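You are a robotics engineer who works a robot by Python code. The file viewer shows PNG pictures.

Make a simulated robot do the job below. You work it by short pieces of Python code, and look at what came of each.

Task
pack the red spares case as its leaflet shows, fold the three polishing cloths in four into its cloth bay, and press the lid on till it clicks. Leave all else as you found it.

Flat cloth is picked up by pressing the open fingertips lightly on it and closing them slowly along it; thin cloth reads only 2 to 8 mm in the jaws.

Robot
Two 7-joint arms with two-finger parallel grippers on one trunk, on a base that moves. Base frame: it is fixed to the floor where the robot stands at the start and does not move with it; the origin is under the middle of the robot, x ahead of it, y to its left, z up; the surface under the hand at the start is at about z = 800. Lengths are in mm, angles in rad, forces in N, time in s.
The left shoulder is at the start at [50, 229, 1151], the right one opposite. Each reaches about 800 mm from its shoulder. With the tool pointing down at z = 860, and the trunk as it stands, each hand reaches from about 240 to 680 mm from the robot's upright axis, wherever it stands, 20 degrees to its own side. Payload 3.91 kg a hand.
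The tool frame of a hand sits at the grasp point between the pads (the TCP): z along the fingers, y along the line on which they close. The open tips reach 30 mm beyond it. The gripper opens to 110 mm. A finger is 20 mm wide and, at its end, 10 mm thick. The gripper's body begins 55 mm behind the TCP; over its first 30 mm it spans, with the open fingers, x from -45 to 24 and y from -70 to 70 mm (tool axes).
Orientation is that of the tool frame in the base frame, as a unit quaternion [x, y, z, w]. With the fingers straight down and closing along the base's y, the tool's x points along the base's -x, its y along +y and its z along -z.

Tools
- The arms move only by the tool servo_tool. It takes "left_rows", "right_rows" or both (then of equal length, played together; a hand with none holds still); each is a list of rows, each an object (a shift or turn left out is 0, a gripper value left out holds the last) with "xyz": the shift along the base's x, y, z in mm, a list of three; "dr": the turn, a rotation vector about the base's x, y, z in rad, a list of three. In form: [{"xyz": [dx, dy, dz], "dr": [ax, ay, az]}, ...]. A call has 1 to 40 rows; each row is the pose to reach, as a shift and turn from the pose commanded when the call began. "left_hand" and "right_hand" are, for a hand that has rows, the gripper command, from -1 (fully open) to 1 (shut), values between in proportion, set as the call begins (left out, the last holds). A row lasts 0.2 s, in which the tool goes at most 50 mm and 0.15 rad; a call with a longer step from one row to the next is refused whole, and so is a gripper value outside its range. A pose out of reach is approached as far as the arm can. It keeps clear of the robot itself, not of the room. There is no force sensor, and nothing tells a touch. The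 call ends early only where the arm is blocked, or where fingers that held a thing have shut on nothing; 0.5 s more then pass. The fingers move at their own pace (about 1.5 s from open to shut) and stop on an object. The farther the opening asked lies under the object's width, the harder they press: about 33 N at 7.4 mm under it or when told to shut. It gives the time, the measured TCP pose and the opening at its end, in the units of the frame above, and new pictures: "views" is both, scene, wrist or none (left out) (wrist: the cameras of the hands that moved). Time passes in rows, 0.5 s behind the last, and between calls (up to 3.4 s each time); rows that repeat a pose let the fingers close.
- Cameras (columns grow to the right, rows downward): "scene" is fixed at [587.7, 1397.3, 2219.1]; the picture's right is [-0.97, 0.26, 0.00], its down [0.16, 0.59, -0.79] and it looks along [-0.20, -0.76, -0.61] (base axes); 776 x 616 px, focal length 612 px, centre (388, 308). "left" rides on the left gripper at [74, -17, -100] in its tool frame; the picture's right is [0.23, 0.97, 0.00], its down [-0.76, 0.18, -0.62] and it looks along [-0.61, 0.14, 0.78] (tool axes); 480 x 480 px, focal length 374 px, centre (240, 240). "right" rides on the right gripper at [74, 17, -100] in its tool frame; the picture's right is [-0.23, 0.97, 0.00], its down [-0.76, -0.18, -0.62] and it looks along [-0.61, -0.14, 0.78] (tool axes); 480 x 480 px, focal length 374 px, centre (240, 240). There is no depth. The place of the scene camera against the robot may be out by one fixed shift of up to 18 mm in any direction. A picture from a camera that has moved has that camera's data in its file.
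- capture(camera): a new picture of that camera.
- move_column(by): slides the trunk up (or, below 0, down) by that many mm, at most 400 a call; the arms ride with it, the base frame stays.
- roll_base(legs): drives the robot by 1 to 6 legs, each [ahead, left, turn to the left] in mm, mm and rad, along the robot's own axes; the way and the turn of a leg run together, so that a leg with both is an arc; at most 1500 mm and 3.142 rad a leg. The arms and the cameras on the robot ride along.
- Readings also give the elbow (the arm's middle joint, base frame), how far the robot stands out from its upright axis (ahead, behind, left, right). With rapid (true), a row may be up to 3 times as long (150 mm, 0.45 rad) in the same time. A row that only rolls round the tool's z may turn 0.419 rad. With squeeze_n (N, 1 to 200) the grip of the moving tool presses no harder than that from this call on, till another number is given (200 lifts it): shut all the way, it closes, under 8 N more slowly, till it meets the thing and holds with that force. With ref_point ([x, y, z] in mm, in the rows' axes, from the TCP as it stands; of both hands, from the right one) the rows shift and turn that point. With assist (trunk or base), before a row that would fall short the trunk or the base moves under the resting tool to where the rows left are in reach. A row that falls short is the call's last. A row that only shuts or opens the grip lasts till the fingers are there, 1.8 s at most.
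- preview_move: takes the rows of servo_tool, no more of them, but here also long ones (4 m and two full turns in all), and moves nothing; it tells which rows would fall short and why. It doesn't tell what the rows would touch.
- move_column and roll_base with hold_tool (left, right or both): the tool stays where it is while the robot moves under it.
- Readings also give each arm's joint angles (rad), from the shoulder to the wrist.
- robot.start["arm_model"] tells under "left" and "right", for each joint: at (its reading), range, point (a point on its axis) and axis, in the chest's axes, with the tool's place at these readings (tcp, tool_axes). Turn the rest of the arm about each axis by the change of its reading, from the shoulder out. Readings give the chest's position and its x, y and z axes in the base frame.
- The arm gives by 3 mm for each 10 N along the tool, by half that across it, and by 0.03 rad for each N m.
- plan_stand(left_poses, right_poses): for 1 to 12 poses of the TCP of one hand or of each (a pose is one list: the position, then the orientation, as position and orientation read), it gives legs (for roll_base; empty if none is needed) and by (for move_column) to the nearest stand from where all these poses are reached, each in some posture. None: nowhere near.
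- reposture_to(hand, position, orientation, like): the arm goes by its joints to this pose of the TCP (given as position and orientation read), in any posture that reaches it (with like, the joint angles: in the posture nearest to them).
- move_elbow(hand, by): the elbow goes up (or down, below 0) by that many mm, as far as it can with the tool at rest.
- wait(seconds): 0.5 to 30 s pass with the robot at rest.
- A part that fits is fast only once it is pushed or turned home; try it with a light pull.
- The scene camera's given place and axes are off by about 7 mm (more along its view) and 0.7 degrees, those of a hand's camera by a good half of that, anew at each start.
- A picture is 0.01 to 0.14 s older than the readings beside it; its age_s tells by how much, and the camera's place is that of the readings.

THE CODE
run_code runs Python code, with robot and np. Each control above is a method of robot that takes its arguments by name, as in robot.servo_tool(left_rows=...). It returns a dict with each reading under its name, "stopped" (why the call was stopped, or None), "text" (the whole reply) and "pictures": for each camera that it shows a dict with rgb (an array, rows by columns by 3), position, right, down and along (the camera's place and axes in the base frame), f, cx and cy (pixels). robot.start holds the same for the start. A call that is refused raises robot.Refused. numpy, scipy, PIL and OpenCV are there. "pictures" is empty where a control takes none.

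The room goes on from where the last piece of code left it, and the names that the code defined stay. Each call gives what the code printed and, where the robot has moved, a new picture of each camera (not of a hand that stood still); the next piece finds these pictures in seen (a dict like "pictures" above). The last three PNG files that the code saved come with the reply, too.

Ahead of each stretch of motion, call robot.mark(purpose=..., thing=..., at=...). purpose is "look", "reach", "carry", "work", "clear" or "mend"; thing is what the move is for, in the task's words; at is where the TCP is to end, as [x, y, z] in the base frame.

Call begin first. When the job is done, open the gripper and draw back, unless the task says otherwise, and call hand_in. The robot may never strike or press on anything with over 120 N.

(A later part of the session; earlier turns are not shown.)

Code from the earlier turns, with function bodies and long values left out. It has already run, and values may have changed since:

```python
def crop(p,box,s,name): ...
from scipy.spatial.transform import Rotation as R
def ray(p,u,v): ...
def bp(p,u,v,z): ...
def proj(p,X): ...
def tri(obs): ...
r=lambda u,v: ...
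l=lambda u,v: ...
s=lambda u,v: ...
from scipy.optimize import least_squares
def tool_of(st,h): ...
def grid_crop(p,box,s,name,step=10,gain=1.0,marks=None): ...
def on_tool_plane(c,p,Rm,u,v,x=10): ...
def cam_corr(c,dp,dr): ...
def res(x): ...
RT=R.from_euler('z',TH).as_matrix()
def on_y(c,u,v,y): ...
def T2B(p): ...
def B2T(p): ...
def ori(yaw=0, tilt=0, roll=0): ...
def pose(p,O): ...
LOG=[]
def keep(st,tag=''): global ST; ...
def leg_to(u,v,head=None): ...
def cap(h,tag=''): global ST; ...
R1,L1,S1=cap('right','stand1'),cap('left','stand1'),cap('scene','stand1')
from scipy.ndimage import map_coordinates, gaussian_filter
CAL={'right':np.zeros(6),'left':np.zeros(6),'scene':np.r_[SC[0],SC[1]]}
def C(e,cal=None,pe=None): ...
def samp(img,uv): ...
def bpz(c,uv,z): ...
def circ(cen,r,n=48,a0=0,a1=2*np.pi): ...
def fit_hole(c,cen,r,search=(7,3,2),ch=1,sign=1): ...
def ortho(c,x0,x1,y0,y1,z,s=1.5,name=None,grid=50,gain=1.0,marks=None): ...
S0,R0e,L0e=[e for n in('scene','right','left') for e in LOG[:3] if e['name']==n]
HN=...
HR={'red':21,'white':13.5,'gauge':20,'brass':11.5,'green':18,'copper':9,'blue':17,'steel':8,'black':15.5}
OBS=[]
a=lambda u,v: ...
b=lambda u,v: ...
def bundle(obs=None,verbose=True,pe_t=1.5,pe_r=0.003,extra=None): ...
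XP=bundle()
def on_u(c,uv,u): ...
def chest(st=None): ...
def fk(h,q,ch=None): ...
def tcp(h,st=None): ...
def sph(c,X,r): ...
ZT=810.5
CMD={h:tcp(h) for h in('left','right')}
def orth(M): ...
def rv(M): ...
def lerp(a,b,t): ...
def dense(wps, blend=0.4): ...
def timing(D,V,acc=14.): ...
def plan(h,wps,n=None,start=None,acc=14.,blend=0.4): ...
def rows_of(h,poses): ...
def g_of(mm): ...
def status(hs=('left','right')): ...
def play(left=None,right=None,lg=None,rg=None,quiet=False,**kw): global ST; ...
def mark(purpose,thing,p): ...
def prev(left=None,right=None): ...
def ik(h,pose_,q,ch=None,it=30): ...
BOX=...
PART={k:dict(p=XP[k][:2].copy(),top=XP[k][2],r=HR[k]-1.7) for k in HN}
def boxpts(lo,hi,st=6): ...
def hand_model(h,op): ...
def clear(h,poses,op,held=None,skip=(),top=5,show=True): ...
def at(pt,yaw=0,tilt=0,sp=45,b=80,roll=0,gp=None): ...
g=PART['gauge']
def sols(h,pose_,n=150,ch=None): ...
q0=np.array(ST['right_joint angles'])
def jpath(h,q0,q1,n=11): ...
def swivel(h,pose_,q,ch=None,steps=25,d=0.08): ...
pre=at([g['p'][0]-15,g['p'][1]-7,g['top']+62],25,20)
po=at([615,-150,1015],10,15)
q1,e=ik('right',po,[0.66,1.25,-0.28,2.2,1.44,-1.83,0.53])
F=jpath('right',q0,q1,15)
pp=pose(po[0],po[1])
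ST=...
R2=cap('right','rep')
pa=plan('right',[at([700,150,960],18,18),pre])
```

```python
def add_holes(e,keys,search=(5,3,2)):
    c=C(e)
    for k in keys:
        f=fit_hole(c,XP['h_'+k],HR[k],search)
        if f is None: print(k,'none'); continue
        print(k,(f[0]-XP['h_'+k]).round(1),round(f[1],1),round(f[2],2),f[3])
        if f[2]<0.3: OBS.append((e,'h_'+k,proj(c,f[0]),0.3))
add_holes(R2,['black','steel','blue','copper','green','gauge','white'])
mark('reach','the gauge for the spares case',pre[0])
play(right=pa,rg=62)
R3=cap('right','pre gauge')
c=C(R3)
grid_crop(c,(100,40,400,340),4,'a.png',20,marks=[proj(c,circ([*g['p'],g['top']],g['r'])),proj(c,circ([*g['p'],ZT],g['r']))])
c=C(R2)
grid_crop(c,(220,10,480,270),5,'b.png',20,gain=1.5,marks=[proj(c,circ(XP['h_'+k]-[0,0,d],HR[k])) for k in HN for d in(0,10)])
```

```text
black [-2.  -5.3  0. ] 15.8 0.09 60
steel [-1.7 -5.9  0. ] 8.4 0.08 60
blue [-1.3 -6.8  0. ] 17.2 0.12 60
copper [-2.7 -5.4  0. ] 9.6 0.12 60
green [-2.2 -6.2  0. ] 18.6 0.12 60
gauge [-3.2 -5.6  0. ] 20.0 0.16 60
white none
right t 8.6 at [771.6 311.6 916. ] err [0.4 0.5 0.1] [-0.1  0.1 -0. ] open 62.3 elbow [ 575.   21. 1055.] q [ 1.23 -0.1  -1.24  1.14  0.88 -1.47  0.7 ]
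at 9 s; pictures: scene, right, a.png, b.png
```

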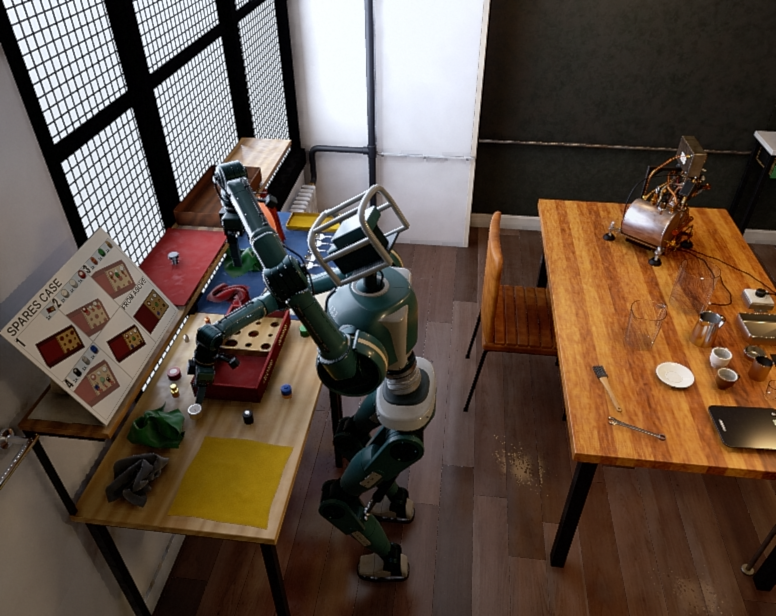

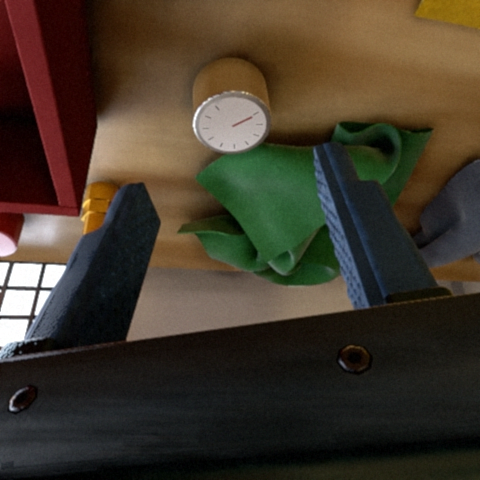

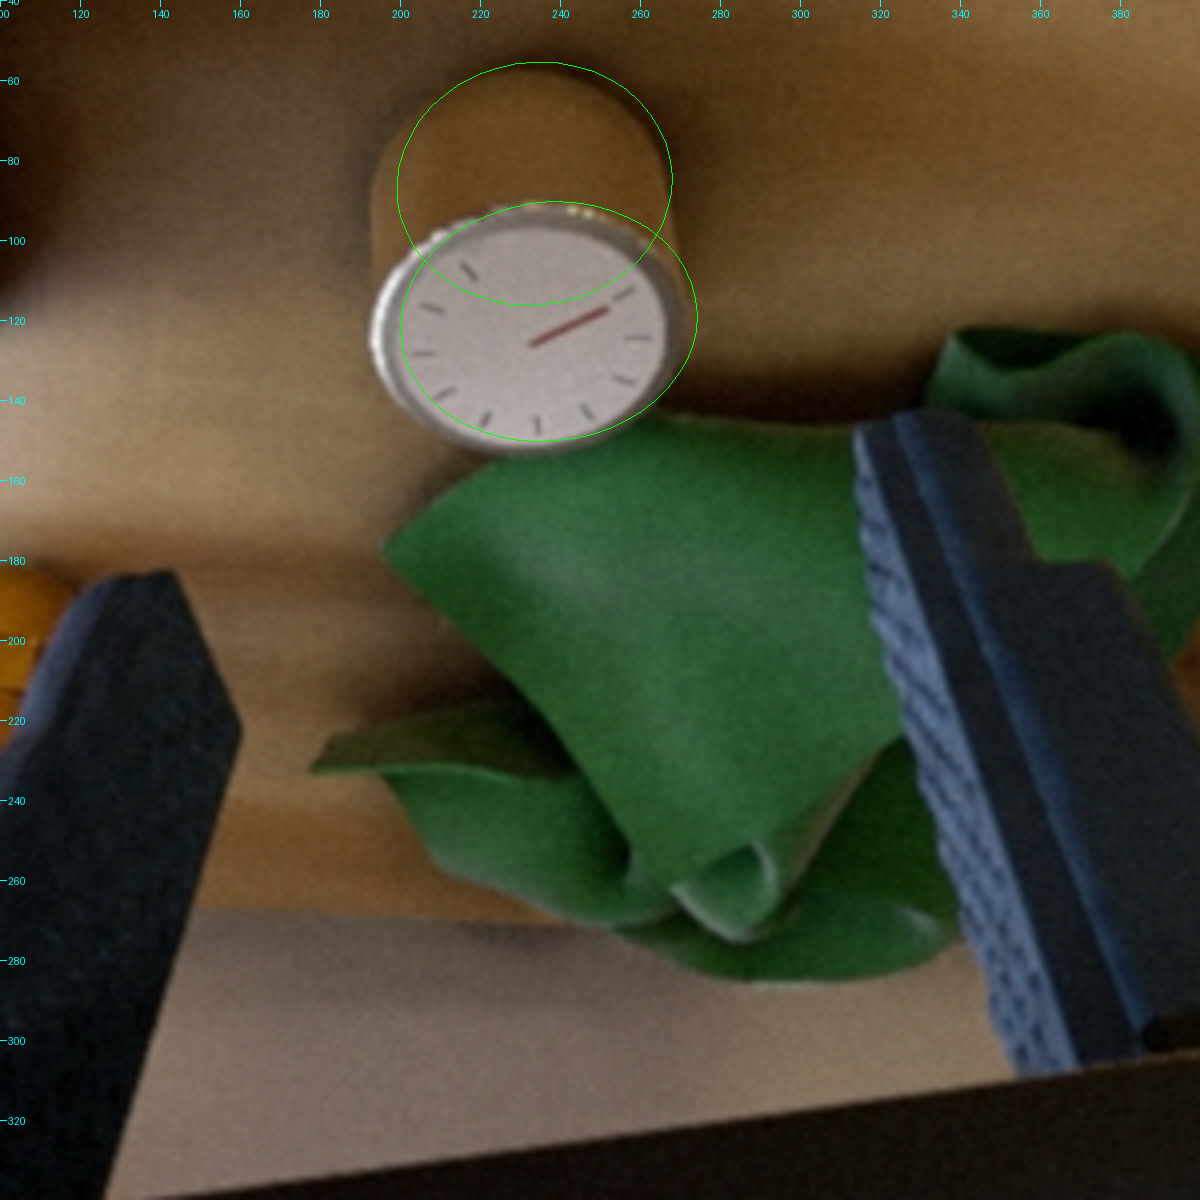

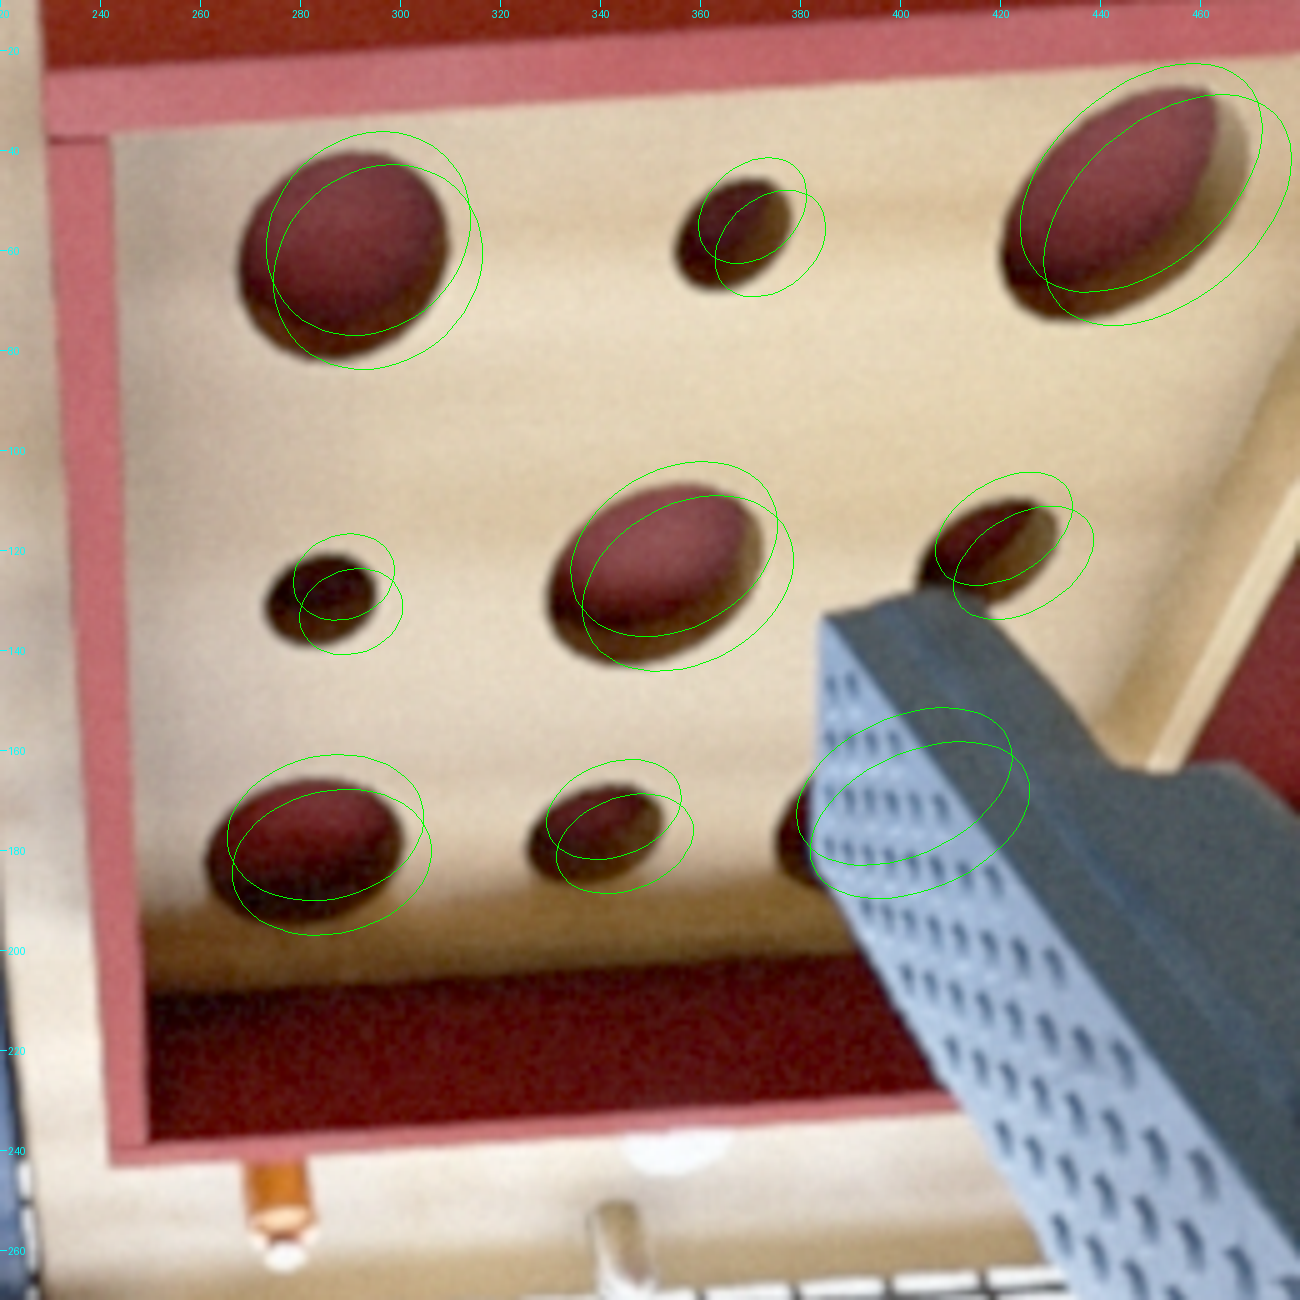

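```python
for e,q,ch in((R0e,robot.start['right_joint angles'],chest(robot.start)),(L0e,robot.start['left_joint angles'],chest(robot.start)),(R1,q0,chest()),(L1,ST['left_joint angles'],chest()),(R2,q1,chest()),(R3,ST['right_joint angles'],chest())):
    e['q']=np.array(q); e['ch']=ch
def setJ(e):
    p,Q,Pj,Ax=fk(e['name'],e['q'],e['ch']); pos=RT.T@e['position']
    e['J']=np.vstack([np.cross(Ax,pos-Pj).T,Ax.T])
for e in (R0e,L0e,R1,L1,R2,R3): setJ(e); e['pe']=np.zeros(6)
def cap(h,tag=''):
    global ST
    s_=robot.capture(camera=h)
    if 'left_position' in s_: ST=s_
    e=dict(s_['pictures'][h]); e['name']=h; e['tag']=tag
    if h!='scene':
        e['tp'],e['tR']=tool_of(ST,h); e['open']=ST[h+'_opening']; e['q']=np.array(ST[h+'_joint angles']); e['ch']=chest(); setJ(e); e['cmd']=CMD[h]
    LOG.append(e); return e
for h in('left','right'): CAL[h]=np.r_[CAL[h][:6],np.zeros(7)]
def mount(h):
    s_=1 if h=='right' else -1
    al=np.array([-0.6077,-0.1416*s_,0.7815]); rt=np.array([-0.2273*s_,0.9738,0]); al/=np.linalg.norm(al); rt-=al*(rt@al); rt/=np.linalg.norm(rt)
    return np.array([73.6,17.2*s_,-100.3]),np.stack([rt,np.cross(al,rt),al],1)
for e in LOG:
    if 'J' in e:
        A=np.stack([e['right'],e['down'],e['along']],1); print(e['name'],(e['tR'].T@(e['position']-e['tp'])).round(1),np.degrees(rv(orth(e['tR'].T@A)@mount(e['name'])[1].T)).round(2))
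def C(e,cal=None,pe=None):
    cal=CAL[e['name']] if cal is None else cal
    pe=e.get('pe',np.zeros(6)) if pe is None else pe
    if 'A0' not in e: e['A0']=orth(np.stack([e['right'],e['down'],e['along']],1))
    A=e['A0']; pos=np.array(e['position'],float)
    if e['name']=='scene':
        pos=RT.T@(pos+cal[:3]); A=RT.T@R.from_rotvec(cal[3:]).as_matrix()@A
    else:
        A=RT.T@A; pos=RT.T@pos; d=pe+(e['J']@cal[6:] if 'J' in e else 0)
        pos=pos+A@cal[:3]+d[:3]; A=R.from_rotvec(d[3:]).as_matrix()@A@R.from_rotvec(cal[3:6]).as_matrix()
    return dict(position=pos,right=A[:,0],down=A[:,1],along=A[:,2],f=e['f'],cx=e['cx'],cy=e['cy'],rgb=e['rgb'],name=e['name'])
def Ctool(h,cal=None):
    cal=CAL[h] if cal is None else cal; p,A=mount(h); p=p+A@cal[:3]; A=A@R.from_rotvec(cal[3:6]).as_matrix()
    return dict(position=p,right=A[:,0],down=A[:,1],along=A[:,2],f=373.9,cx=240.,cy=240.)
def true_tool(e,c=None):
    c=C(e) if c is None else c; t=Ctool(e['name']); A=np.stack([c['right'],c['down'],c['along']],1); B=np.stack([t['right'],t['down'],t['along']],1)
    Q=A@B.T; return c['position']-Q@t['position'],Q
TIPS=[('right',110.2,1,-1,(85.75,194.25)),('right',110.2,-1,-1,(107.5,235)),('right',110.2,1,1,(383.6,132.4)),('right',110.2,-1,1,(383.2,179.6)),
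('right',62.3,1,-1,(143,182.5)),('right',62.3,-1,-1,(161,222)),('right',62.3,1,1,(313.5,147.5)),
('left',110.2,1,-1,(85.5,134)),('left',110.2,-1,-1,(86.5,181)),('left',110.2,1,1,(379.3,193.8)),('left',110.2,-1,1,(358.3,231.5))]
TP=np.array([10,0.9,26.])
def bundle(obs=None,verbose=True,pe_t=0.6,pe_r=0.002,show=()):
    global TP
    obs=OBS if obs is None else obs
    cnt={}
    for e,k,uv,sg in obs: cnt.setdefault(k,[]).append((e,uv))
    nm=[k for k in cnt if len(cnt[k])>=2]; obs=[o for o in obs if o[1] in nm]
    es=[]
    for o in obs:
        if not any(o[0] is e for e in es): es.append(o[0])
    X0=np.array([XP[k] if k in XP else tri([(C(e),*uv) for e,uv in cnt[k]])[0] for k in nm])
    grp=[([nm.index(o[1]) for o in obs if o[0] is e],np.array([o[2] for o in obs if o[0] is e]),np.array([o[3] for o in obs if o[0] is e])) for e in es]
    hs=[i for i,k in enumerate(nm) if k.startswith('h_')]; cs=[i for i,k in enumerate(nm) if k.startswith('case') and k.endswith('t')]
    ne=len(es); w=np.array([[e.get('loose',1.)] for e in es])
    def un(x): return dict(right=x[:13],left=x[13:26],scene=x[26:32]),x[32:35],x[35:35+6*ne].reshape(ne,6),x[35+6*ne:].reshape(-1,3)
    def res(x):
        cal,tp,pe,X=un(x); out=[]
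        for e,p_,(ii,uv,sg) in zip(es,pe,grp): out.append(((proj(C(e,cal[e['name']],p_),X[ii])-uv)/sg[:,None]).ravel())
        for h in('right','left'):
            out+=[cal[h][:3]/2.5,cal[h][3:6]/0.006,cal[h][6:]/0.004]; ct=Ctool(h,cal[h]); T_=[t for t in TIPS if t[0]==h]
            out.append(((proj(ct,[[sx*tp[0],sy*(o/2+tp[1]),tp[2]] for _,o,sx,sy,uv in T_])-[t[4] for t in T_])/0.7).ravel())
        out+=[(tp-[10,0.5,27])/[1,1,4],x[26:29]/10,x[29:32]/0.008,(pe[:,:3]/pe_t/w).ravel(),(pe[:,3:]/pe_r/np.sqrt(w)).ravel()]
        out+=[(X[hs,2]-X[hs,2].mean())/0.1,(X[cs,2]-X[cs,2].mean())/0.3]
        return np.concatenate(out)
    x0=np.r_[CAL['right'],CAL['left'],CAL['scene'],TP,np.concatenate([e.get('pe',np.zeros(6)) for e in es]),X0.ravel()]
    sol=least_squares(res,x0,loss='soft_l1',f_scale=2,x_scale='jac',max_nfev=12)
    cal,tp,pe,X=un(sol.x); CAL.update({k:v.copy() for k,v in cal.items()}); TP=tp.copy()
    for e,p_ in zip(es,pe): e['pe']=p_.copy()
    XP.update(dict(zip(nm,X)))
    print('cost',round(sol.cost,1),len(sol.fun)-len(x0),'tip',TP.round(1))
    if verbose:
        for k,v in CAL.items(): print(k,v[:3].round(2),np.degrees(v[3:]).round(2))
        for e in es: print(e['name'],e['tag'],e['pe'][:3].round(1),np.degrees(e['pe'][3:]).round(2))
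    for k in (nm if show=='all' else show): print(k,XP[k].round(1),max(np.abs(proj(C(e),XP[k])-uv).max() for e,uv in cnt[k]).round(1))
R0e['loose']=L0e['loose']=2.5
for k,uv in dict(caseFRt=(220+45/5,10+71/5),caseBRt=(220+110/5,10+1166/5)).items(): OBS.append((R2,k,np.array(uv),0.5))
OBS.append((R3,'gauge',np.array([100+527/4,40+340/4]),0.7))
grid_crop(R3,(0,150,140,260),8,'a.png',10,gain=1.8); grid_crop(R3,(380,0,480,60),8,'b.png',10,gain=1.4)
bundle(show='all')
```

```text
right [  73.4   17.1 -100. ] [-0.09  0.03 -0.01]
left [  72.5  -17.8 -101. ] [-0.06 -0.02 -0.04]
right [ 73.5  17.2 -99.9] [-0.04  0.03 -0.07]
left [  72.4  -17.4 -100.8] [-0.01  0.04  0.  ]
right [ 73.5  17.4 -99.7] [ 0.02 -0.06 -0.09]
right [ 73.3  17.3 -99.9] [-0.09 -0.05 -0.04]
cost 189.7 163 tip [ 9.9  2.2 27.9]
right [1.04 0.83 0.52] [ 0.45 -0.2  -0.21  0.   -0.13 -0.01  0.04 -0.01 -0.01  0.01]
left [ 0.46 -0.69 -0.77] [-0.15  0.2   0.14  0.    0.    0.01 -0.01  0.01  0.01 -0.02]
scene [12.3   4.21 -0.18] [ 0.01 -0.14  0.6 ]
right start [-0.  -0.1 -0.3] [-0.01  0.01 -0.01]
right stand1 [-0.2 -0.5 -0. ] [-0.06  0.02 -0.06]
left stand1 [-0.  -0.4  0.1] [-0.03  0.   -0.03]
left start [-0.1  0.3 -0.3] [0.04 0.01 0.01]
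scene start [-0.  0.  0.] [ 0. -0. -0.]
right rep [0.5 1.3 1. ] [ 0.26 -0.11  0.08]
right pre gauge [-0.1  0.  -0.1] [-0.    0.02  0.  ]
h_red [779.5  15.7 839. ] 0.2
h_white [779.6 -43.1 839. ] 0.1
h_gauge [ 779.2 -101.6  839. ] 0.5
h_brass [718.7  15.6 839. ] 0.3
h_green [718.5 -43.  839. ] 0.8
h_copper [ 718.5 -101.4  839. ] 0.6
h_blue [658.3  15.6 839. ] 1.3
h_steel [658.2 -42.9 839. ] 0.9
h_black [ 657.8 -101.2  839. ] 0.8
caseFRt [ 612.  -144.1  878.1] 1.1
caseBRt [ 825.  -144.6  878.2] 0.7
caseBLt [824.6 251.1 878.3] 1.1
caseFLt [612.2 252.1 878.2] 1.7
caseFLb [612.  250.8 817.5] 0.4
green [546.8 -88.9 841.5] 0.6
blue [535.4 206.5 851.6] 0.2
black [624.6 325.4 848.8] 0.5
red [922.3 169.6 839.7] 0.3
gauge [791.8 320.5 838.3] 0.3
brass [887.  249.1 853.1] 0.6
white [880.9  -5.6 841.3] 0.4
copper [ 908.5 -100.6  843.5] 0.5
steel [950.3  -3.5 839.7] 0.1
yFR [466.5 407.5 811. ] 0.4
yBR [735.7 401.1 810.4] 0.9
yBL [738.2 666.7 811.5] 0.2
lidFR [ 780.8 -151.  1179.4] 0.6
divB [818.5  53.6 852.8] 0.3
lidFL [ 784.1  246.4 1177.5] 0.1
leafBR [ 793.6  264.1 1172.2] 0.2
at 9 s; pictures: a.png, b.png
```

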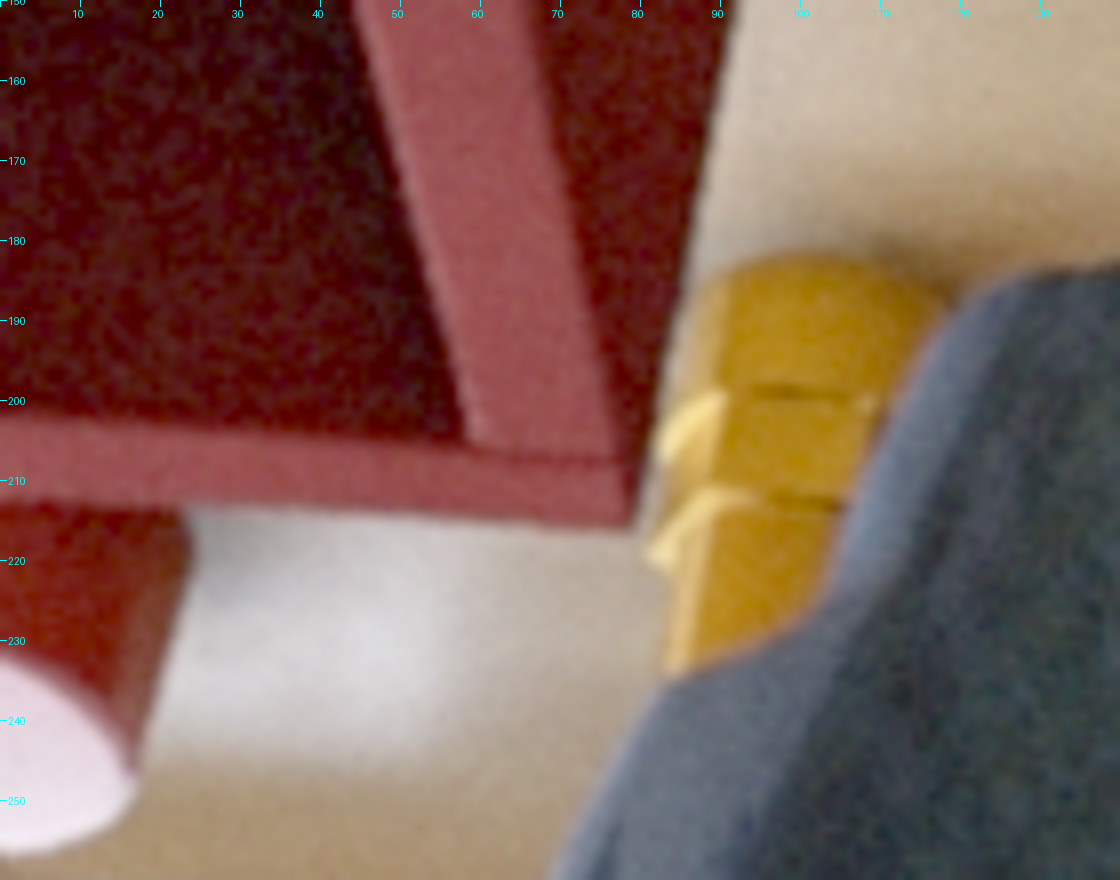

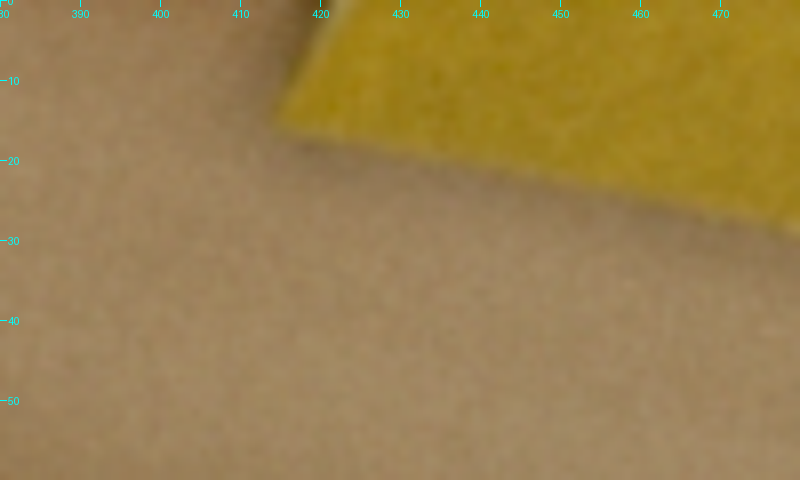

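```python
def Rm_(w):
    t=np.sqrt(w@w); K=np.array([[0,-w[2],w[1]],[w[2],0,-w[0]],[-w[1],w[0],0]])
    return np.eye(3)+K if t<1e-9 else np.eye(3)+np.sin(t)/t*K+(1-np.cos(t))/t**2*K@K
def bundle(obs=None,verbose=True,pe_t=0.6,pe_r=0.002,show=(),its=5):
    global TP
    obs=OBS if obs is None else obs
    cnt={}
    for e,k,uv,sg in obs: cnt.setdefault(k,[]).append((e,uv))
    nm=[k for k in cnt if len(cnt[k])>=2]; obs=[o for o in obs if o[1] in nm]
    es=[]
    for o in obs:
        if not any(o[0] is e for e in es): es.append(o[0])
    X0=np.array([XP[k] if k in XP else tri([(C(e),*uv) for e,uv in cnt[k]])[0] for k in nm])
    ne=len(es); sl=dict(right=np.arange(13),left=np.arange(13,26),scene=np.arange(26,32)); o0=35+6*ne
    x=np.r_[CAL['right'],CAL['left'],CAL['scene'],TP,np.concatenate([e.get('pe',np.zeros(6)) for e in es]),X0.ravel()]
    xi=lambda k:o0+3*nm.index(k)+np.arange(3)
    blocks=[]
    for j,e in enumerate(es):
        oo=[o for o in obs if o[0] is e]; uv=np.array([o[2] for o in oo]); sg=np.array([o[3] for o in oo]); n=len(sl[e['name']])
        idx=np.r_[sl[e['name']],35+6*j+np.arange(6),np.concatenate([xi(o[1]) for o in oo])]
        blocks.append((idx,lambda y,e=e,uv=uv,sg=sg,n=n:((proj(C(e,y[:n],y[n:n+6]),y[n+6:].reshape(-1,3))-uv)/sg[:,None]).ravel(),True))
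        w=e.get('loose',1.); blocks.append((35+6*j+np.arange(6),lambda y,w=w:y/np.r_[[pe_t*w]*3,[pe_r*np.sqrt(w)]*3],False))
    for h in('right','left'):
        T_=[t for t in TIPS if t[0]==h]
        blocks.append((sl[h],lambda y:y/np.r_[[2.5]*3,[0.006]*3,[0.004]*7],False))
        blocks.append((np.r_[sl[h][:6],32,33,34],lambda y,h=h,T_=T_:((proj(Ctool(h,y),[[sx*y[6],sy*(o/2+y[7]),y[8]] for _,o,sx,sy,uv in T_])-[t[4] for t in T_])/0.7).ravel(),True))
    blocks.append((np.arange(32,35),lambda y:(y-[10,0.5,27])/[1,1,4],False)); blocks.append((sl['scene'],lambda y:y/np.r_[[10]*3,[0.008]*3],False))
    blocks.append((np.array([xi(k)[2] for k in nm if k.startswith('h_')]),lambda y:(y-y.mean())/0.1,False))
    blocks.append((np.array([xi(k)[2] for k in nm if k.startswith('case') and k.endswith('t')]),lambda y:(y-y.mean())/0.3,False))
    for it in range(its):
        H=np.eye(len(x))*1e-6; b=np.zeros(len(x)); cost=0; m=0
        for idx,f,rob in blocks:
            y=x[idx]; r0=f(y); J=np.stack([(f(y+1e-5*np.eye(len(y))[i])-r0)/1e-5 for i in range(len(y))],1)
            w=1/np.sqrt(1+(r0/2)**2) if rob and it>0 else np.ones(len(r0))
            np.add.at(H,(idx[:,None],idx[None,:]),J.T@(J*w[:,None])); np.add.at(b,idx,J.T@(w*r0)); cost+=(w*r0*r0).sum(); m+=len(r0)
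        x=x-np.linalg.solve(H,b)
    for k in sl: CAL[k]=x[sl[k]].copy()
    TP=x[32:35].copy()
    for j,e in enumerate(es): e['pe']=x[35+6*j:41+6*j].copy()
    XP.update({k:x[xi(k)].copy() for k in nm})
    print('chi2',round(cost,1),m-len(x),'tip',TP.round(1))
    if verbose:
        for k,v in CAL.items(): print(k,v[:3].round(2),np.degrees(v[3:]).round(2))
        for e in es[-8:]: print(e['name'],e['tag'],e['pe'][:3].round(1),np.degrees(e['pe'][3:]).round(2))
    for k in (nm if show=='all' else show): print(k,XP[k].round(1),max(np.abs(proj(C(e),XP[k])-uv).max() for e,uv in cnt[k]).round(1))
OBS.append((R3,'caseBLt',np.array([78.8,216]),0.5)); OBS.append((R3,'yBR',np.array([414,16]),1.2))
bundle(show='all')
for e in(R1,R2,R3):
    t=true_tool(e); print((t[0]-RT.T@e['tp']).round(1),np.degrees(rv(t[1]@(RT.T@e['tR']).T)).round(2))
```

```text
chi2 68.3 167 tip [ 9.6  1.1 25.8]
right [3.44 1.11 2.7 ] [ 0.27 -0.15 -0.16 -0.08 -0.27 -0.11  0.07  0.08 -0.17  0.1 ]
left [ 1.45  0.36 -0.2 ] [-0.2   0.15  0.36 -0.08 -0.14 -0.05  0.07 -0.04  0.07  0.05]
scene [18.47 13.12  6.01] [ 0.14 -0.19  0.43]
right start [ 0.1 -0.2  0.1] [0.03 0.06 0.  ]
right stand1 [-0.1 -0.1  0.1] [-0.07  0.02 -0.02]
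left stand1 [ 0.  -0.2 -0.2] [-0.03 -0.01  0.01]
left start [-0.2  0.4 -0.1] [0.05 0.03 0.01]
scene start [-0.  0.  0.] [ 0. -0. -0.]
right rep [0.2 0.2 0.1] [ 0.02 -0.02  0.01]
right pre gauge [-0.2 -0.  -0.1] [0.   0.03 0.  ]
h_red [782.1  17.6 832.3] 0.2
h_white [782.1 -41.5 832.3] 0.1
h_gauge [ 781.6 -100.5  832.3] 0.4
h_brass [721.   17.7 832.3] 0.3
h_green [720.6 -41.2 832.3] 0.1
h_copper [ 720.6 -100.1  832.3] 0.2
h_blue [660.1  18.  832.3] 0.4
h_steel [659.9 -41.  832.3] 0.4
h_black [659.5 -99.8 832.3] 0.3
caseFRt [ 613.4 -143.   872. ] 0.9
caseBRt [ 827.5 -143.6  872.2] 0.7
caseBLt [828.4 254.4 872.2] 1.0
caseFLt [614.6 255.9 872.2] 1.7
caseFLb [614.3 254.8 811.6] 0.4
green [547.8 -87.  834.7] 0.6
blue [537.2 210.5 845.7] 0.3
black [627.1 329.8 843.3] 0.4
red [926.6 172.1 832.9] 0.3
gauge [795.1 325.4 832.5] 0.4
brass [891.2 252.3 846.7] 0.7
white [884.1  -4.  834.3] 0.3
copper [911.7 -99.7 836.3] 0.5
steel [954.   -2.2 832.7] 0.2
yFR [468.4 413.5 805.7] 0.4
yBR [740.2 405.7 803.5] 1.2
yBL [742.5 673.6 807.3] 0.1
lidFR [ 783.6 -150.4 1175.3] 0.3
divB [821.6  55.7 846.2] 0.2
lidFL [ 788.   248.2 1173.4] 0.1
leafBR [ 797.7  266.1 1168.1] 0.2
[-0.4 -2.  -1.5] [ 0.09  0.41 -0.18]
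[-0.3  2.1 -2.1] [0.15 0.28 0.24]
[-2.6  2.8 -1.1] [0.   0.22 0.31]
at 9 s; pictures: none, as the robot has not moved
```

```python
def refresh():
    global ZT,ZI,ZW
    ZI=XP['h_green'][2]; ZW=XP['caseBLt'][2]; ZT=ZI-28.2
    u0=(XP['caseFRt'][0]+XP['caseFLt'][0])/2; u1=(XP['caseBRt'][0]+XP['caseBLt'][0])/2; v0=(XP['caseFRt'][1]+XP['caseBRt'][1])/2; v1=(XP['caseFLt'][1]+XP['caseBLt'][1])/2; vd=XP['divB'][1]
    BOX.update({'table':([442,-1100,700],[1004,705,ZT]),'shelf':([777,-1100,ZI+308],[1010,710,ZI+343]),'leaflet':([788,258,1165],[1010,725,1450]),
    'wF':([u0,v0,ZT],[u0+8,v1,ZW]),'wB':([u1-8,v0,ZT],[u1,v1,ZW]),'wR':([u0,v0,ZT],[u1,v0+8,ZW]),'wL':([u0,v1-8,ZT],[u1,v1,ZW]),
    'div':([u0+8,vd-3,ZT],[u1-8,vd+3,XP['divB'][2]]),'insert':([u0+8,v0+8,ZT],[u1-8,vd,ZI]),'floor':([u0+8,vd,ZT],[u1-8,v1-8,ZT+8])})
    for k in HN:
        if not PART[k].get('done'): PART[k].update(p=XP[k][:2].copy(),top=XP[k][2])
refresh()
for e in (R2,R1,L1):
    c=C(e); print(e['name'],{k:round(float(f[1]),1) for k in HN for f in [fit_hole(c,XP['h_'+k],HR[k],(3,2))] if f is not None and f[2]<0.3})
def edge_pts(c,X,N,sr,mode=None):
    # X: 3D points, N: 3D normals; returns 3D edge points, strength
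    t=np.linspace(-sr,sr,41); Y=X[:,None,:]+N[:,None,:]*t[None,:,None]; uv=proj(c,Y)
    img=gaussian_filter(np.sqrt(c['rgb'].astype(float)*255),(0.7,0.7,0))
    pr=np.stack([samp(img[...,k],uv) for k in range(3)],-1); gr=np.gradient(gaussian_filter(pr,(0,1.2,0)),axis=1)
    gr=np.linalg.norm(gr,axis=2) if mode is None else gr@np.asarray(mode,float)
    i=gr.argmax(1); ok=(i>0)&(i<40)&(uv.min((1,2))>1)&(uv.max((1,2))<479)
    return Y[np.arange(len(X)),i],ok,gr.max(1)
def fit_circ(c,cen,r,arc=(0,360),search=(2.5,1.5,1),fix=False,mode=None):
    cen=np.array(cen,float)
    for sr in search:
        a=np.radians(np.linspace(*arc,60,endpoint=False)); N=np.stack([np.cos(a),np.sin(a),0*a],1)
        E,ok,s_=edge_pts(c,cen+r*N,N,sr,mode); E=E[ok][:,:2]
        f=least_squares(lambda q:np.linalg.norm(E-q[:2],axis=1)-(r if fix else q[2]),[*cen[:2],r],loss='cauchy',f_scale=0.25)
        cen[:2]=f.x[:2]; r=r if fix else f.x[2]
    return cen,r,round(float(np.median(np.abs(f.fun))),2),int(ok.sum())
c=C(R3); f=fit_circ(c,XP['gauge']-[0,0,0.5],19.2,search=(1.2,1)); print(f); f2=fit_circ(c,XP['gauge'],16,search=(1.2,1)); print(f2)
grid_crop(c,(170,40,300,170),8,'a.png',10,gain=1.3,marks=[proj(c,circ(f[0],f[1])),proj(c,circ(f2[0],f2[1])),proj(c,circ([*f[0][:2],ZT],f[1]))])
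```

```text
right {'white': 13.8, 'gauge': 20.3, 'brass': 11.9, 'green': 18.9, 'copper': 9.8, 'blue': 17.6, 'steel': 8.6, 'black': 16.0}
right {'red': 21.4, 'brass': 11.3, 'green': 18.4, 'copper': 9.3, 'blue': 17.2, 'steel': 8.0, 'black': 15.6}
left {'red': 21.7, 'white': 13.6, 'gauge': 20.3, 'brass': 11.4, 'green': 18.7, 'copper': 9.5, 'blue': 17.1, 'steel': 8.1}
(array([795.4022696 , 324.75721032, 832.02581985]), np.float64(19.027564198275694), 0.19, 60)
(array([795.64532985, 326.00980569, 832.52581985]), np.float64(17.249500178752196), 0.08, 60)
at 9 s; pictures: a.png
```

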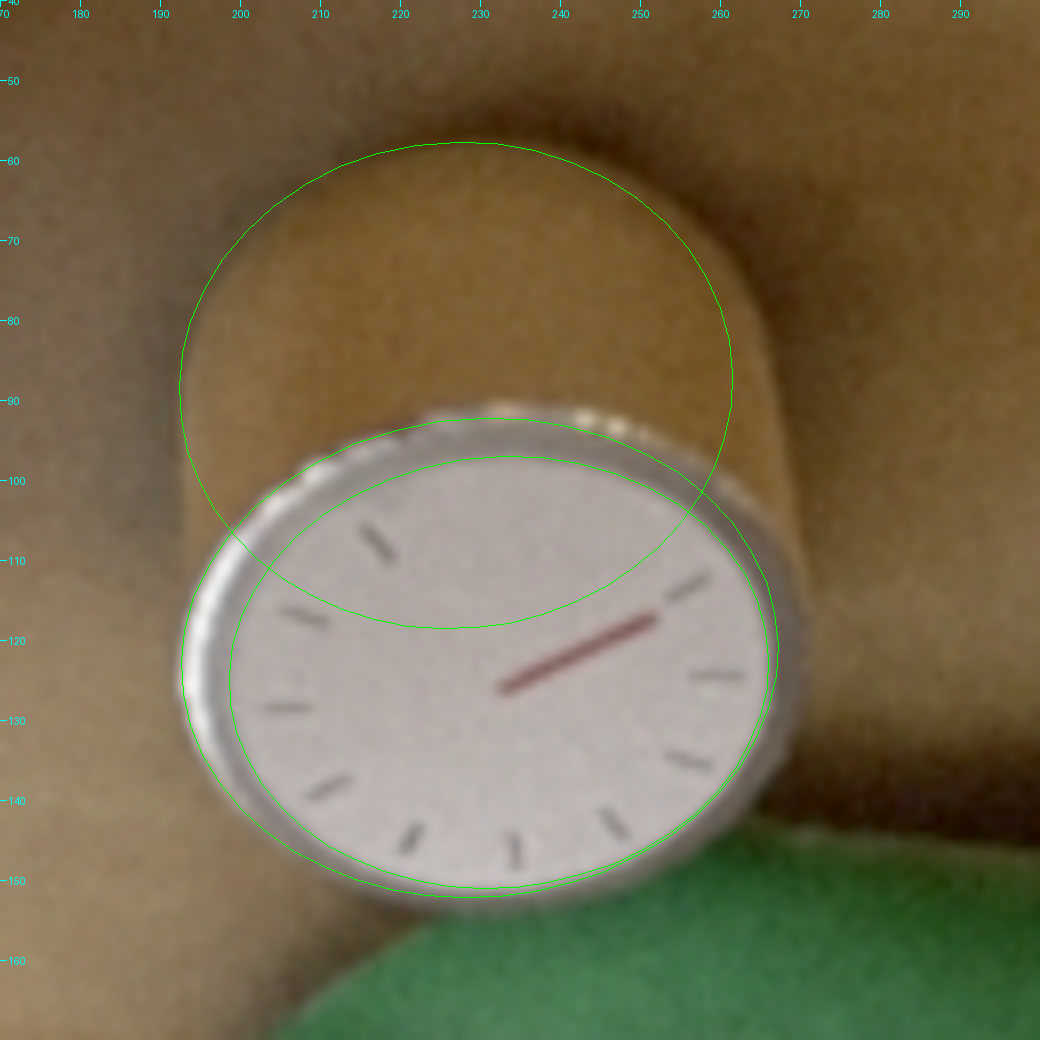

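```python
ERR={h:(np.zeros(3),np.eye(3)) for h in('left','right')}
def set_err(e):
    t=true_tool(e); cm=e['cmd']; ERR[e['name']]=(t[0]-cm[0],t[1]@cm[1].T); return t
def cmd_of(h,w,err=None):
    dp,dR=ERR[h] if err is None else err
    return (w[0]-dp,dR.T@w[1])+tuple(w[2:])
def true_of(h,poses):
    dp,dR=ERR[h]; return [(p+dp,dR@Q) for p,Q in poses]
def go(h,wps,op=None,held=None,skip=(),run=True,minc=1.5,n=None,**kw):
    pa=plan(h,[cmd_of(h,w) for w in wps],n=n)
    m=clear(h,true_of(h,pa),ST[h+'_opening'] if op is None else op,held,skip)
    if not run: prev(**{h:pa}); return pa
    assert m>minc,'too tight'
    a={h:pa}
    if op is not None: a[h[0]+'g']=op
    return play(**a,**kw)
def grip(h,mm,n=1,**kw): return play(**{h:[CMD[h]]*n,h[0]+'g':mm},**kw)
R3['cmd']=CMD['right']; print(set_err(R3)[0],ERR['right'][0])
OBS[:]=[o for o in OBS if not(o[0] is R3 and o[1]=='gauge')]; OBS.append((R3,'gauge',proj(C(R3),f2[0]),0.3))
PART['gauge'].update(r=20.)
gp=np.array([795.6,326.0,832.5-4])
mark('reach','the gauge',gp)
go('right',[at(gp+[-2,-1,28],25,20,30),at(gp,25,20,15)],op=56)
R4=cap('right','at gauge'); c=C(R4); f3=fit_circ(c,f2[0],17.25,search=(2,1.2,1)); print(f3)
grid_crop(c,(120,80,360,280),5,'a.png',10,gain=1.3,marks=[proj(c,circ(f3[0],f3[1])),proj(c,circ([*f3[0][:2],ZT],20))])
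```

```text
[769.02028919 314.39534    914.93871928] [-2.2112938   3.32235431 -0.95493727]
5 rows; clear: finger-gauge 8@4, finger-table 12@4, body-wL 16@4, finger-wL 21@4, body-wB 29@4
right t 10.3 at [793.4 320.1 845.4] err [ 0.9 -0.1 -0. ] [-0.1  0.1 -0.1] open 56.5 elbow [ 560.   47. 1034.] q [ 1.15 -0.18 -1.28  0.89  0.82 -1.28  0.62]
(array([796.59417864, 326.17878334, 832.52581985]), np.float64(17.397689382915452), 0.08, 60)
at 10 s; pictures: scene, right, a.png
```

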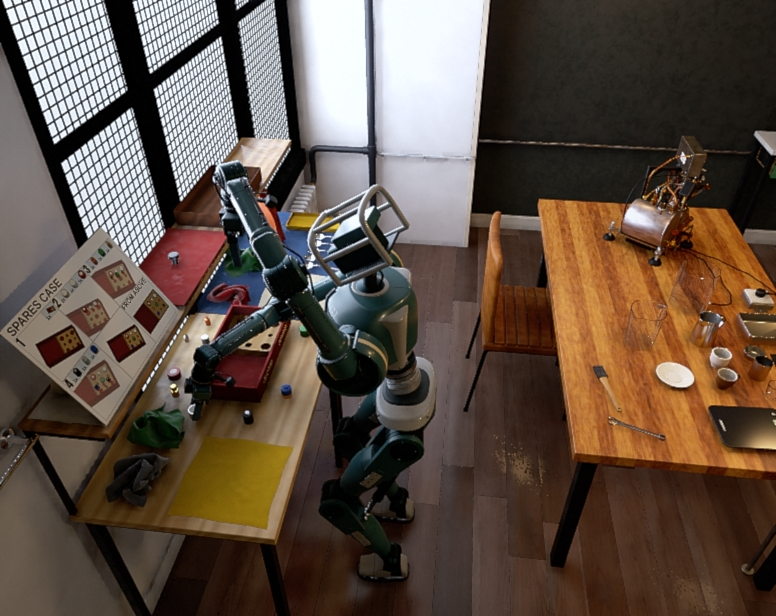

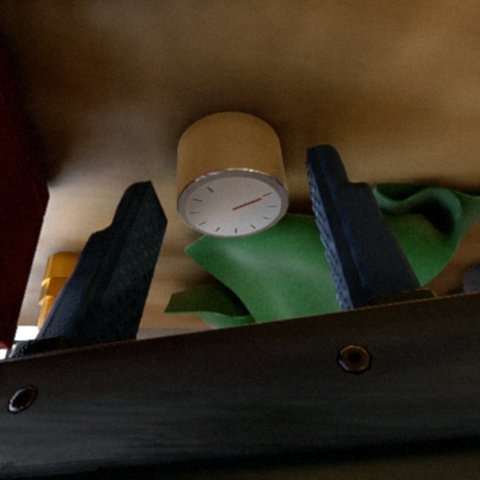

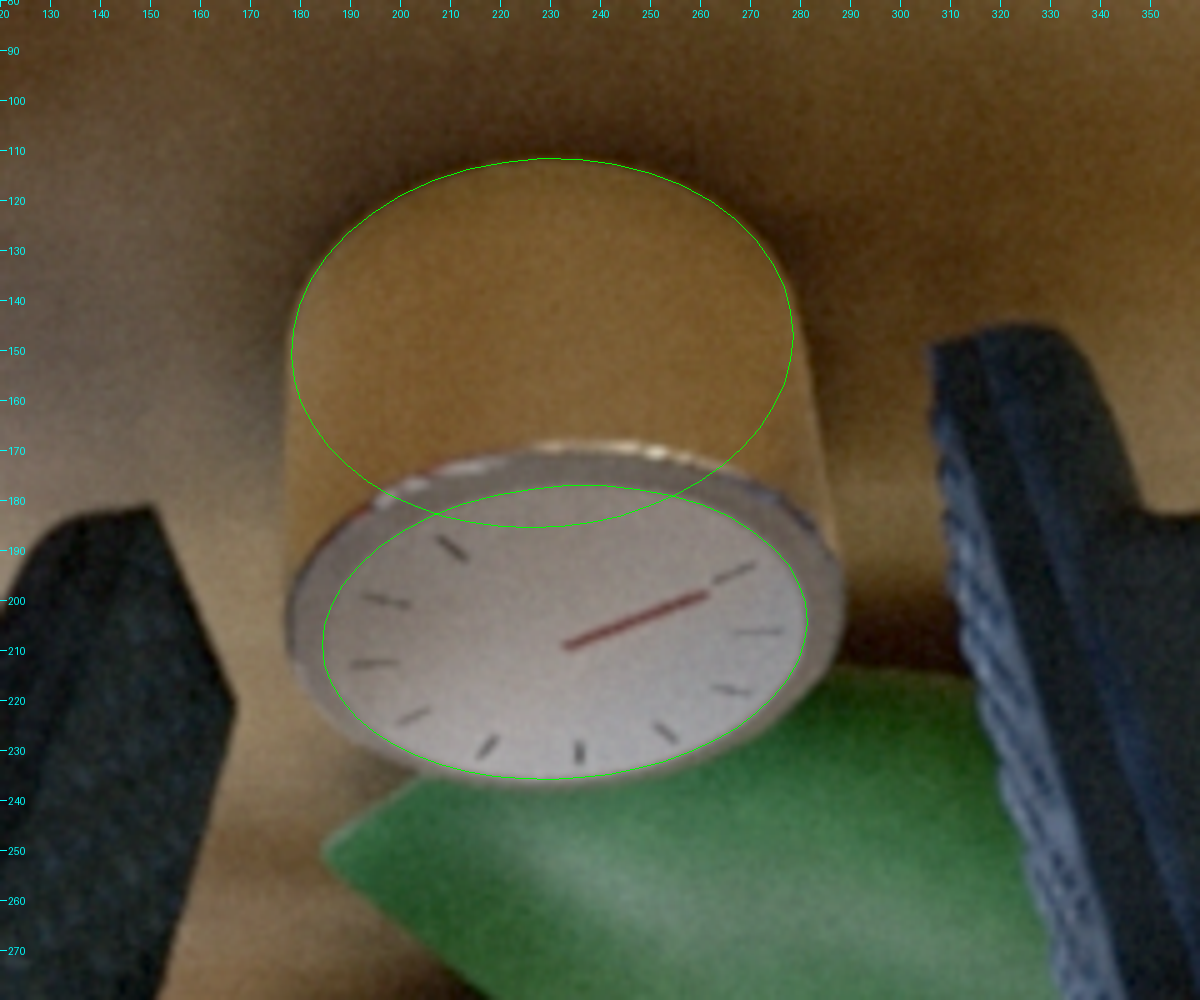

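```python
OBS.append((R4,'gauge',proj(C(R4),f3[0]),0.3)); TIPS+=[('right',56.5,1,-1,(150.2,180.8)),('right',56.5,-1,-1,(167,221)),('right',56.5,1,1,(305.2,149))]
bundle(verbose=False,show=['gauge','h_gauge']); refresh()
for e in(R3,R4): print(fit_circ(C(e),XP['gauge'],17.3,search=(1.2,1)))
set_err(R4)
grip('right',0,squeeze_n=20)
R5=cap('right','gauge held'); R5['pe']=R4['pe'].copy(); c=C(R5); f4=fit_circ(c,XP['gauge'],17.25,search=(2,1.2,1)); print(f4)
t=true_tool(R5); print('in tool',t[1].T@(f4[0]-t[0]))
grid_crop(c,(120,80,360,280),5,'a.png',10,gain=1.3,marks=[proj(c,circ(f4[0],f4[1])),proj(c,circ([*f4[0][:2],ZT],20))])
```

```text
chi2 71.7 175 tip [ 9.6  1.2 25.9]
gauge [794.7 325.7 833.6] 0.6
h_gauge [ 781.8 -100.4  832.2] 0.4
(array([794.96112212, 325.86863613, 833.62008918]), np.float64(17.26938623363715), 0.11, 60)
(array([794.73710886, 325.73443567, 833.62008918]), np.float64(17.098059636521356), 0.08, 60)
right t 11.4 at [793.4 320.2 845.4] err [ 0.8 -0.  -0. ] [-0.1  0.1 -0.1] open 38.5 elbow [ 560.   47. 1034.] q [ 1.15 -0.18 -1.28  0.89  0.82 -1.28  0.62]
(array([794.92556105, 325.48056473, 833.62008918]), np.float64(17.136148274585576), 0.09, 60)
in tool [-0.93900403  0.14595162 11.81863128]
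at 11 s; pictures: scene, right, a.png
```

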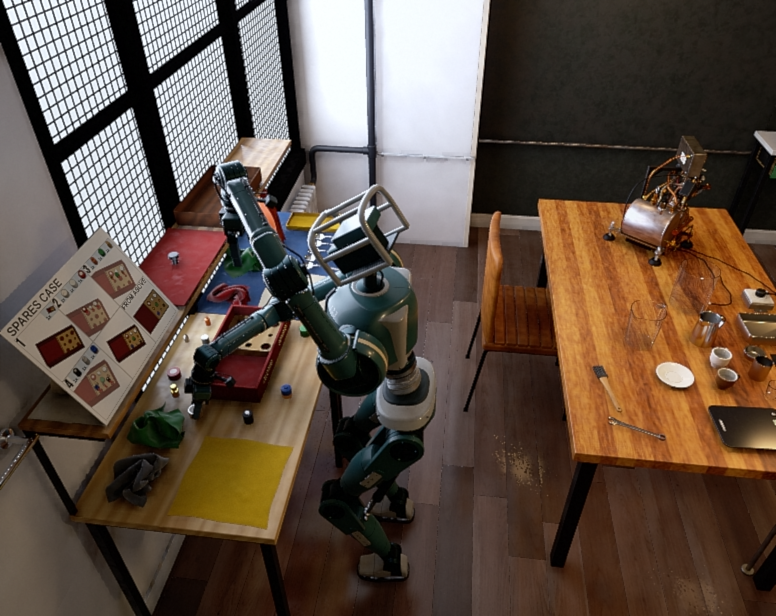

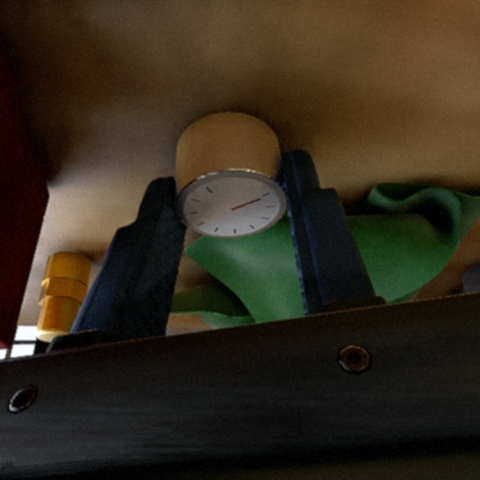

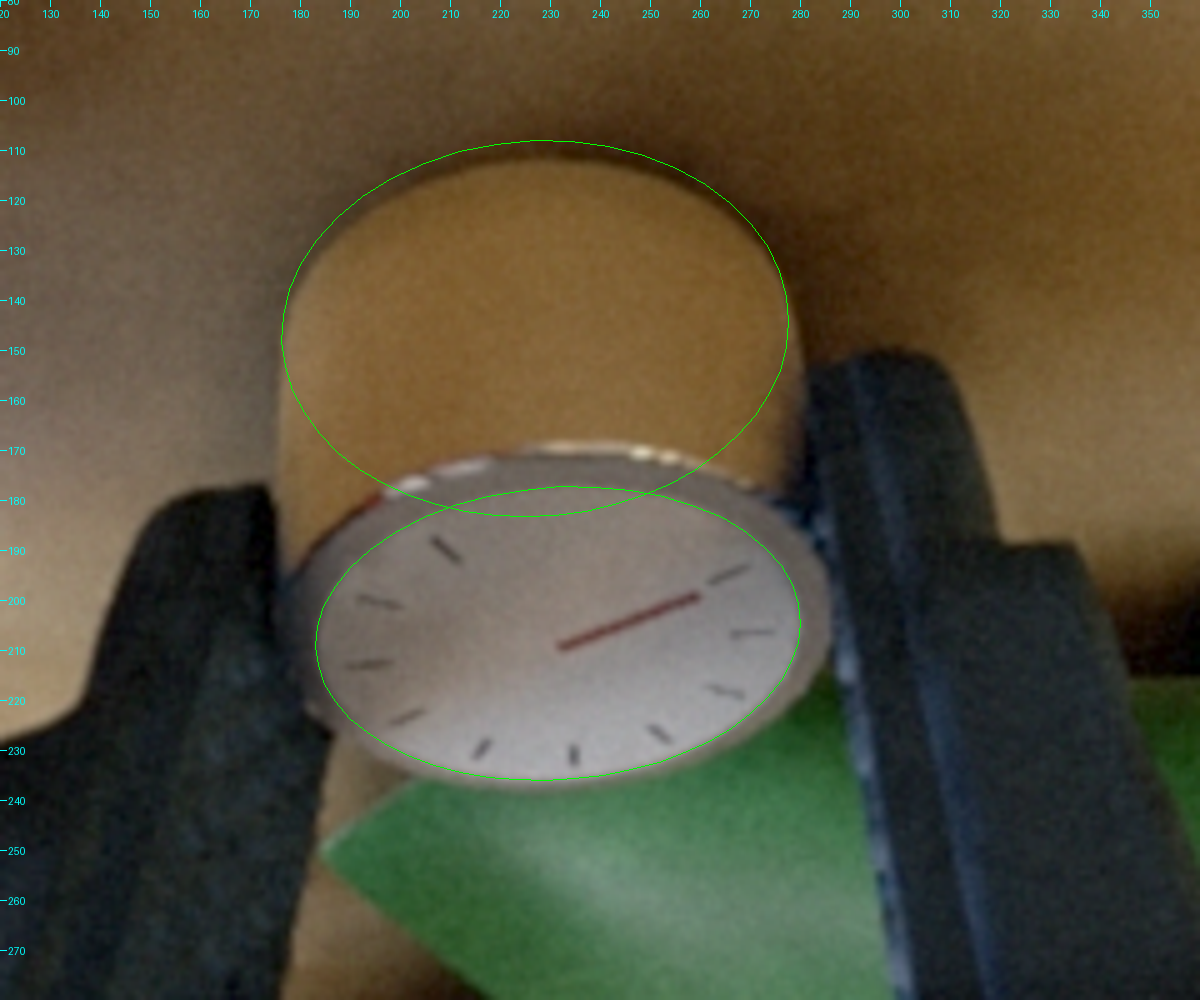

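```python
def fit_bottom(c,xy,r,z0,half=55,sr=3):
    # near bottom arc of an upright cylinder: solve its height
    d=c['position'][:2]-xy; a0=np.arctan2(d[1],d[0]); a=a0+np.radians(np.linspace(-half,half,30)); N=np.stack([np.cos(a),np.sin(a),0*a],1)
    E,ok,s_=edge_pts(c,np.r_[xy,z0]+r*N,np.tile([0,0,1.],(30,1)),sr); return np.median(E[ok,2]),np.std(E[ok,2])
f4=fit_circ(c,np.r_[f4[0][:2],833.0],17.25,search=(2,1.2,1)); print(f4); zb=fit_bottom(c,f4[0][:2],20,805); print(zb)
HELD={}
def set_held(e,k,xy,zb,top,r):
    t=true_tool(e); B=t[1].T@(np.r_[xy,zb]-t[0]); ax=t[1].T@[0,0,1.]
    X=np.vstack([circ([*xy,z],r,16) for z in(zb,(zb+top)/2,top)])
    HELD.update(k=k,B=B,ax=ax,r=r,h=top-zb,pts=(X-t[0])@t[1],Q=t[1]); print('held',k,'bottom in tool',B.round(2),'h',round(top-zb,1))
def hp(pt,yaw,sp=45,b=80,tilt=0):
    # tool pose that puts the held part's bottom centre at pt, upright (plus extra tilt), tool yawed to yaw
    Q0=HELD['Q']; y0=np.degrees(np.arctan2(-Q0[1,0],-Q0[0,0]))
    Q=R.from_euler('z',yaw,degrees=True).as_matrix()@R.from_euler('y',-tilt,degrees=True).as_matrix()@R.from_euler('z',-y0,degrees=True).as_matrix()@Q0
    return (np.array(pt,float)-Q@HELD['B'],Q,sp,b)
set_held(R5,'gauge',f4[0][:2],zb[0],833.0,20); set_err(R5)
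xy=f4[0][:2]; H=XP['h_gauge']
w=[hp([xy[0]-4,xy[1],840],25,30),hp([xy[0]-45,xy[1]-15,905],20,45,40),hp([750,-40,902],-35,45,40),hp(H+[-4,3,48],-50,30,20),hp(H+[0,0,22],-50,20)]
go('right',w,held=HELD['pts'],skip=['gauge','table'],run=False);
```

```text
(array([795.72048156, 325.67766717, 833.        ]), np.float64(17.26947519379805), 0.1, 60)
(np.float64(805.075), np.float64(0.19931131427994114))
held gauge bottom in tool [ 8.1   0.05 38.91] h 27.9
16 rows; clear: finger-wR 6@15, finger-wB 8@15, held-wR 15@15, held-wB 18@15, wrist-shelf 21@13
every row is in reach
at 11 s; pictures: scene
```

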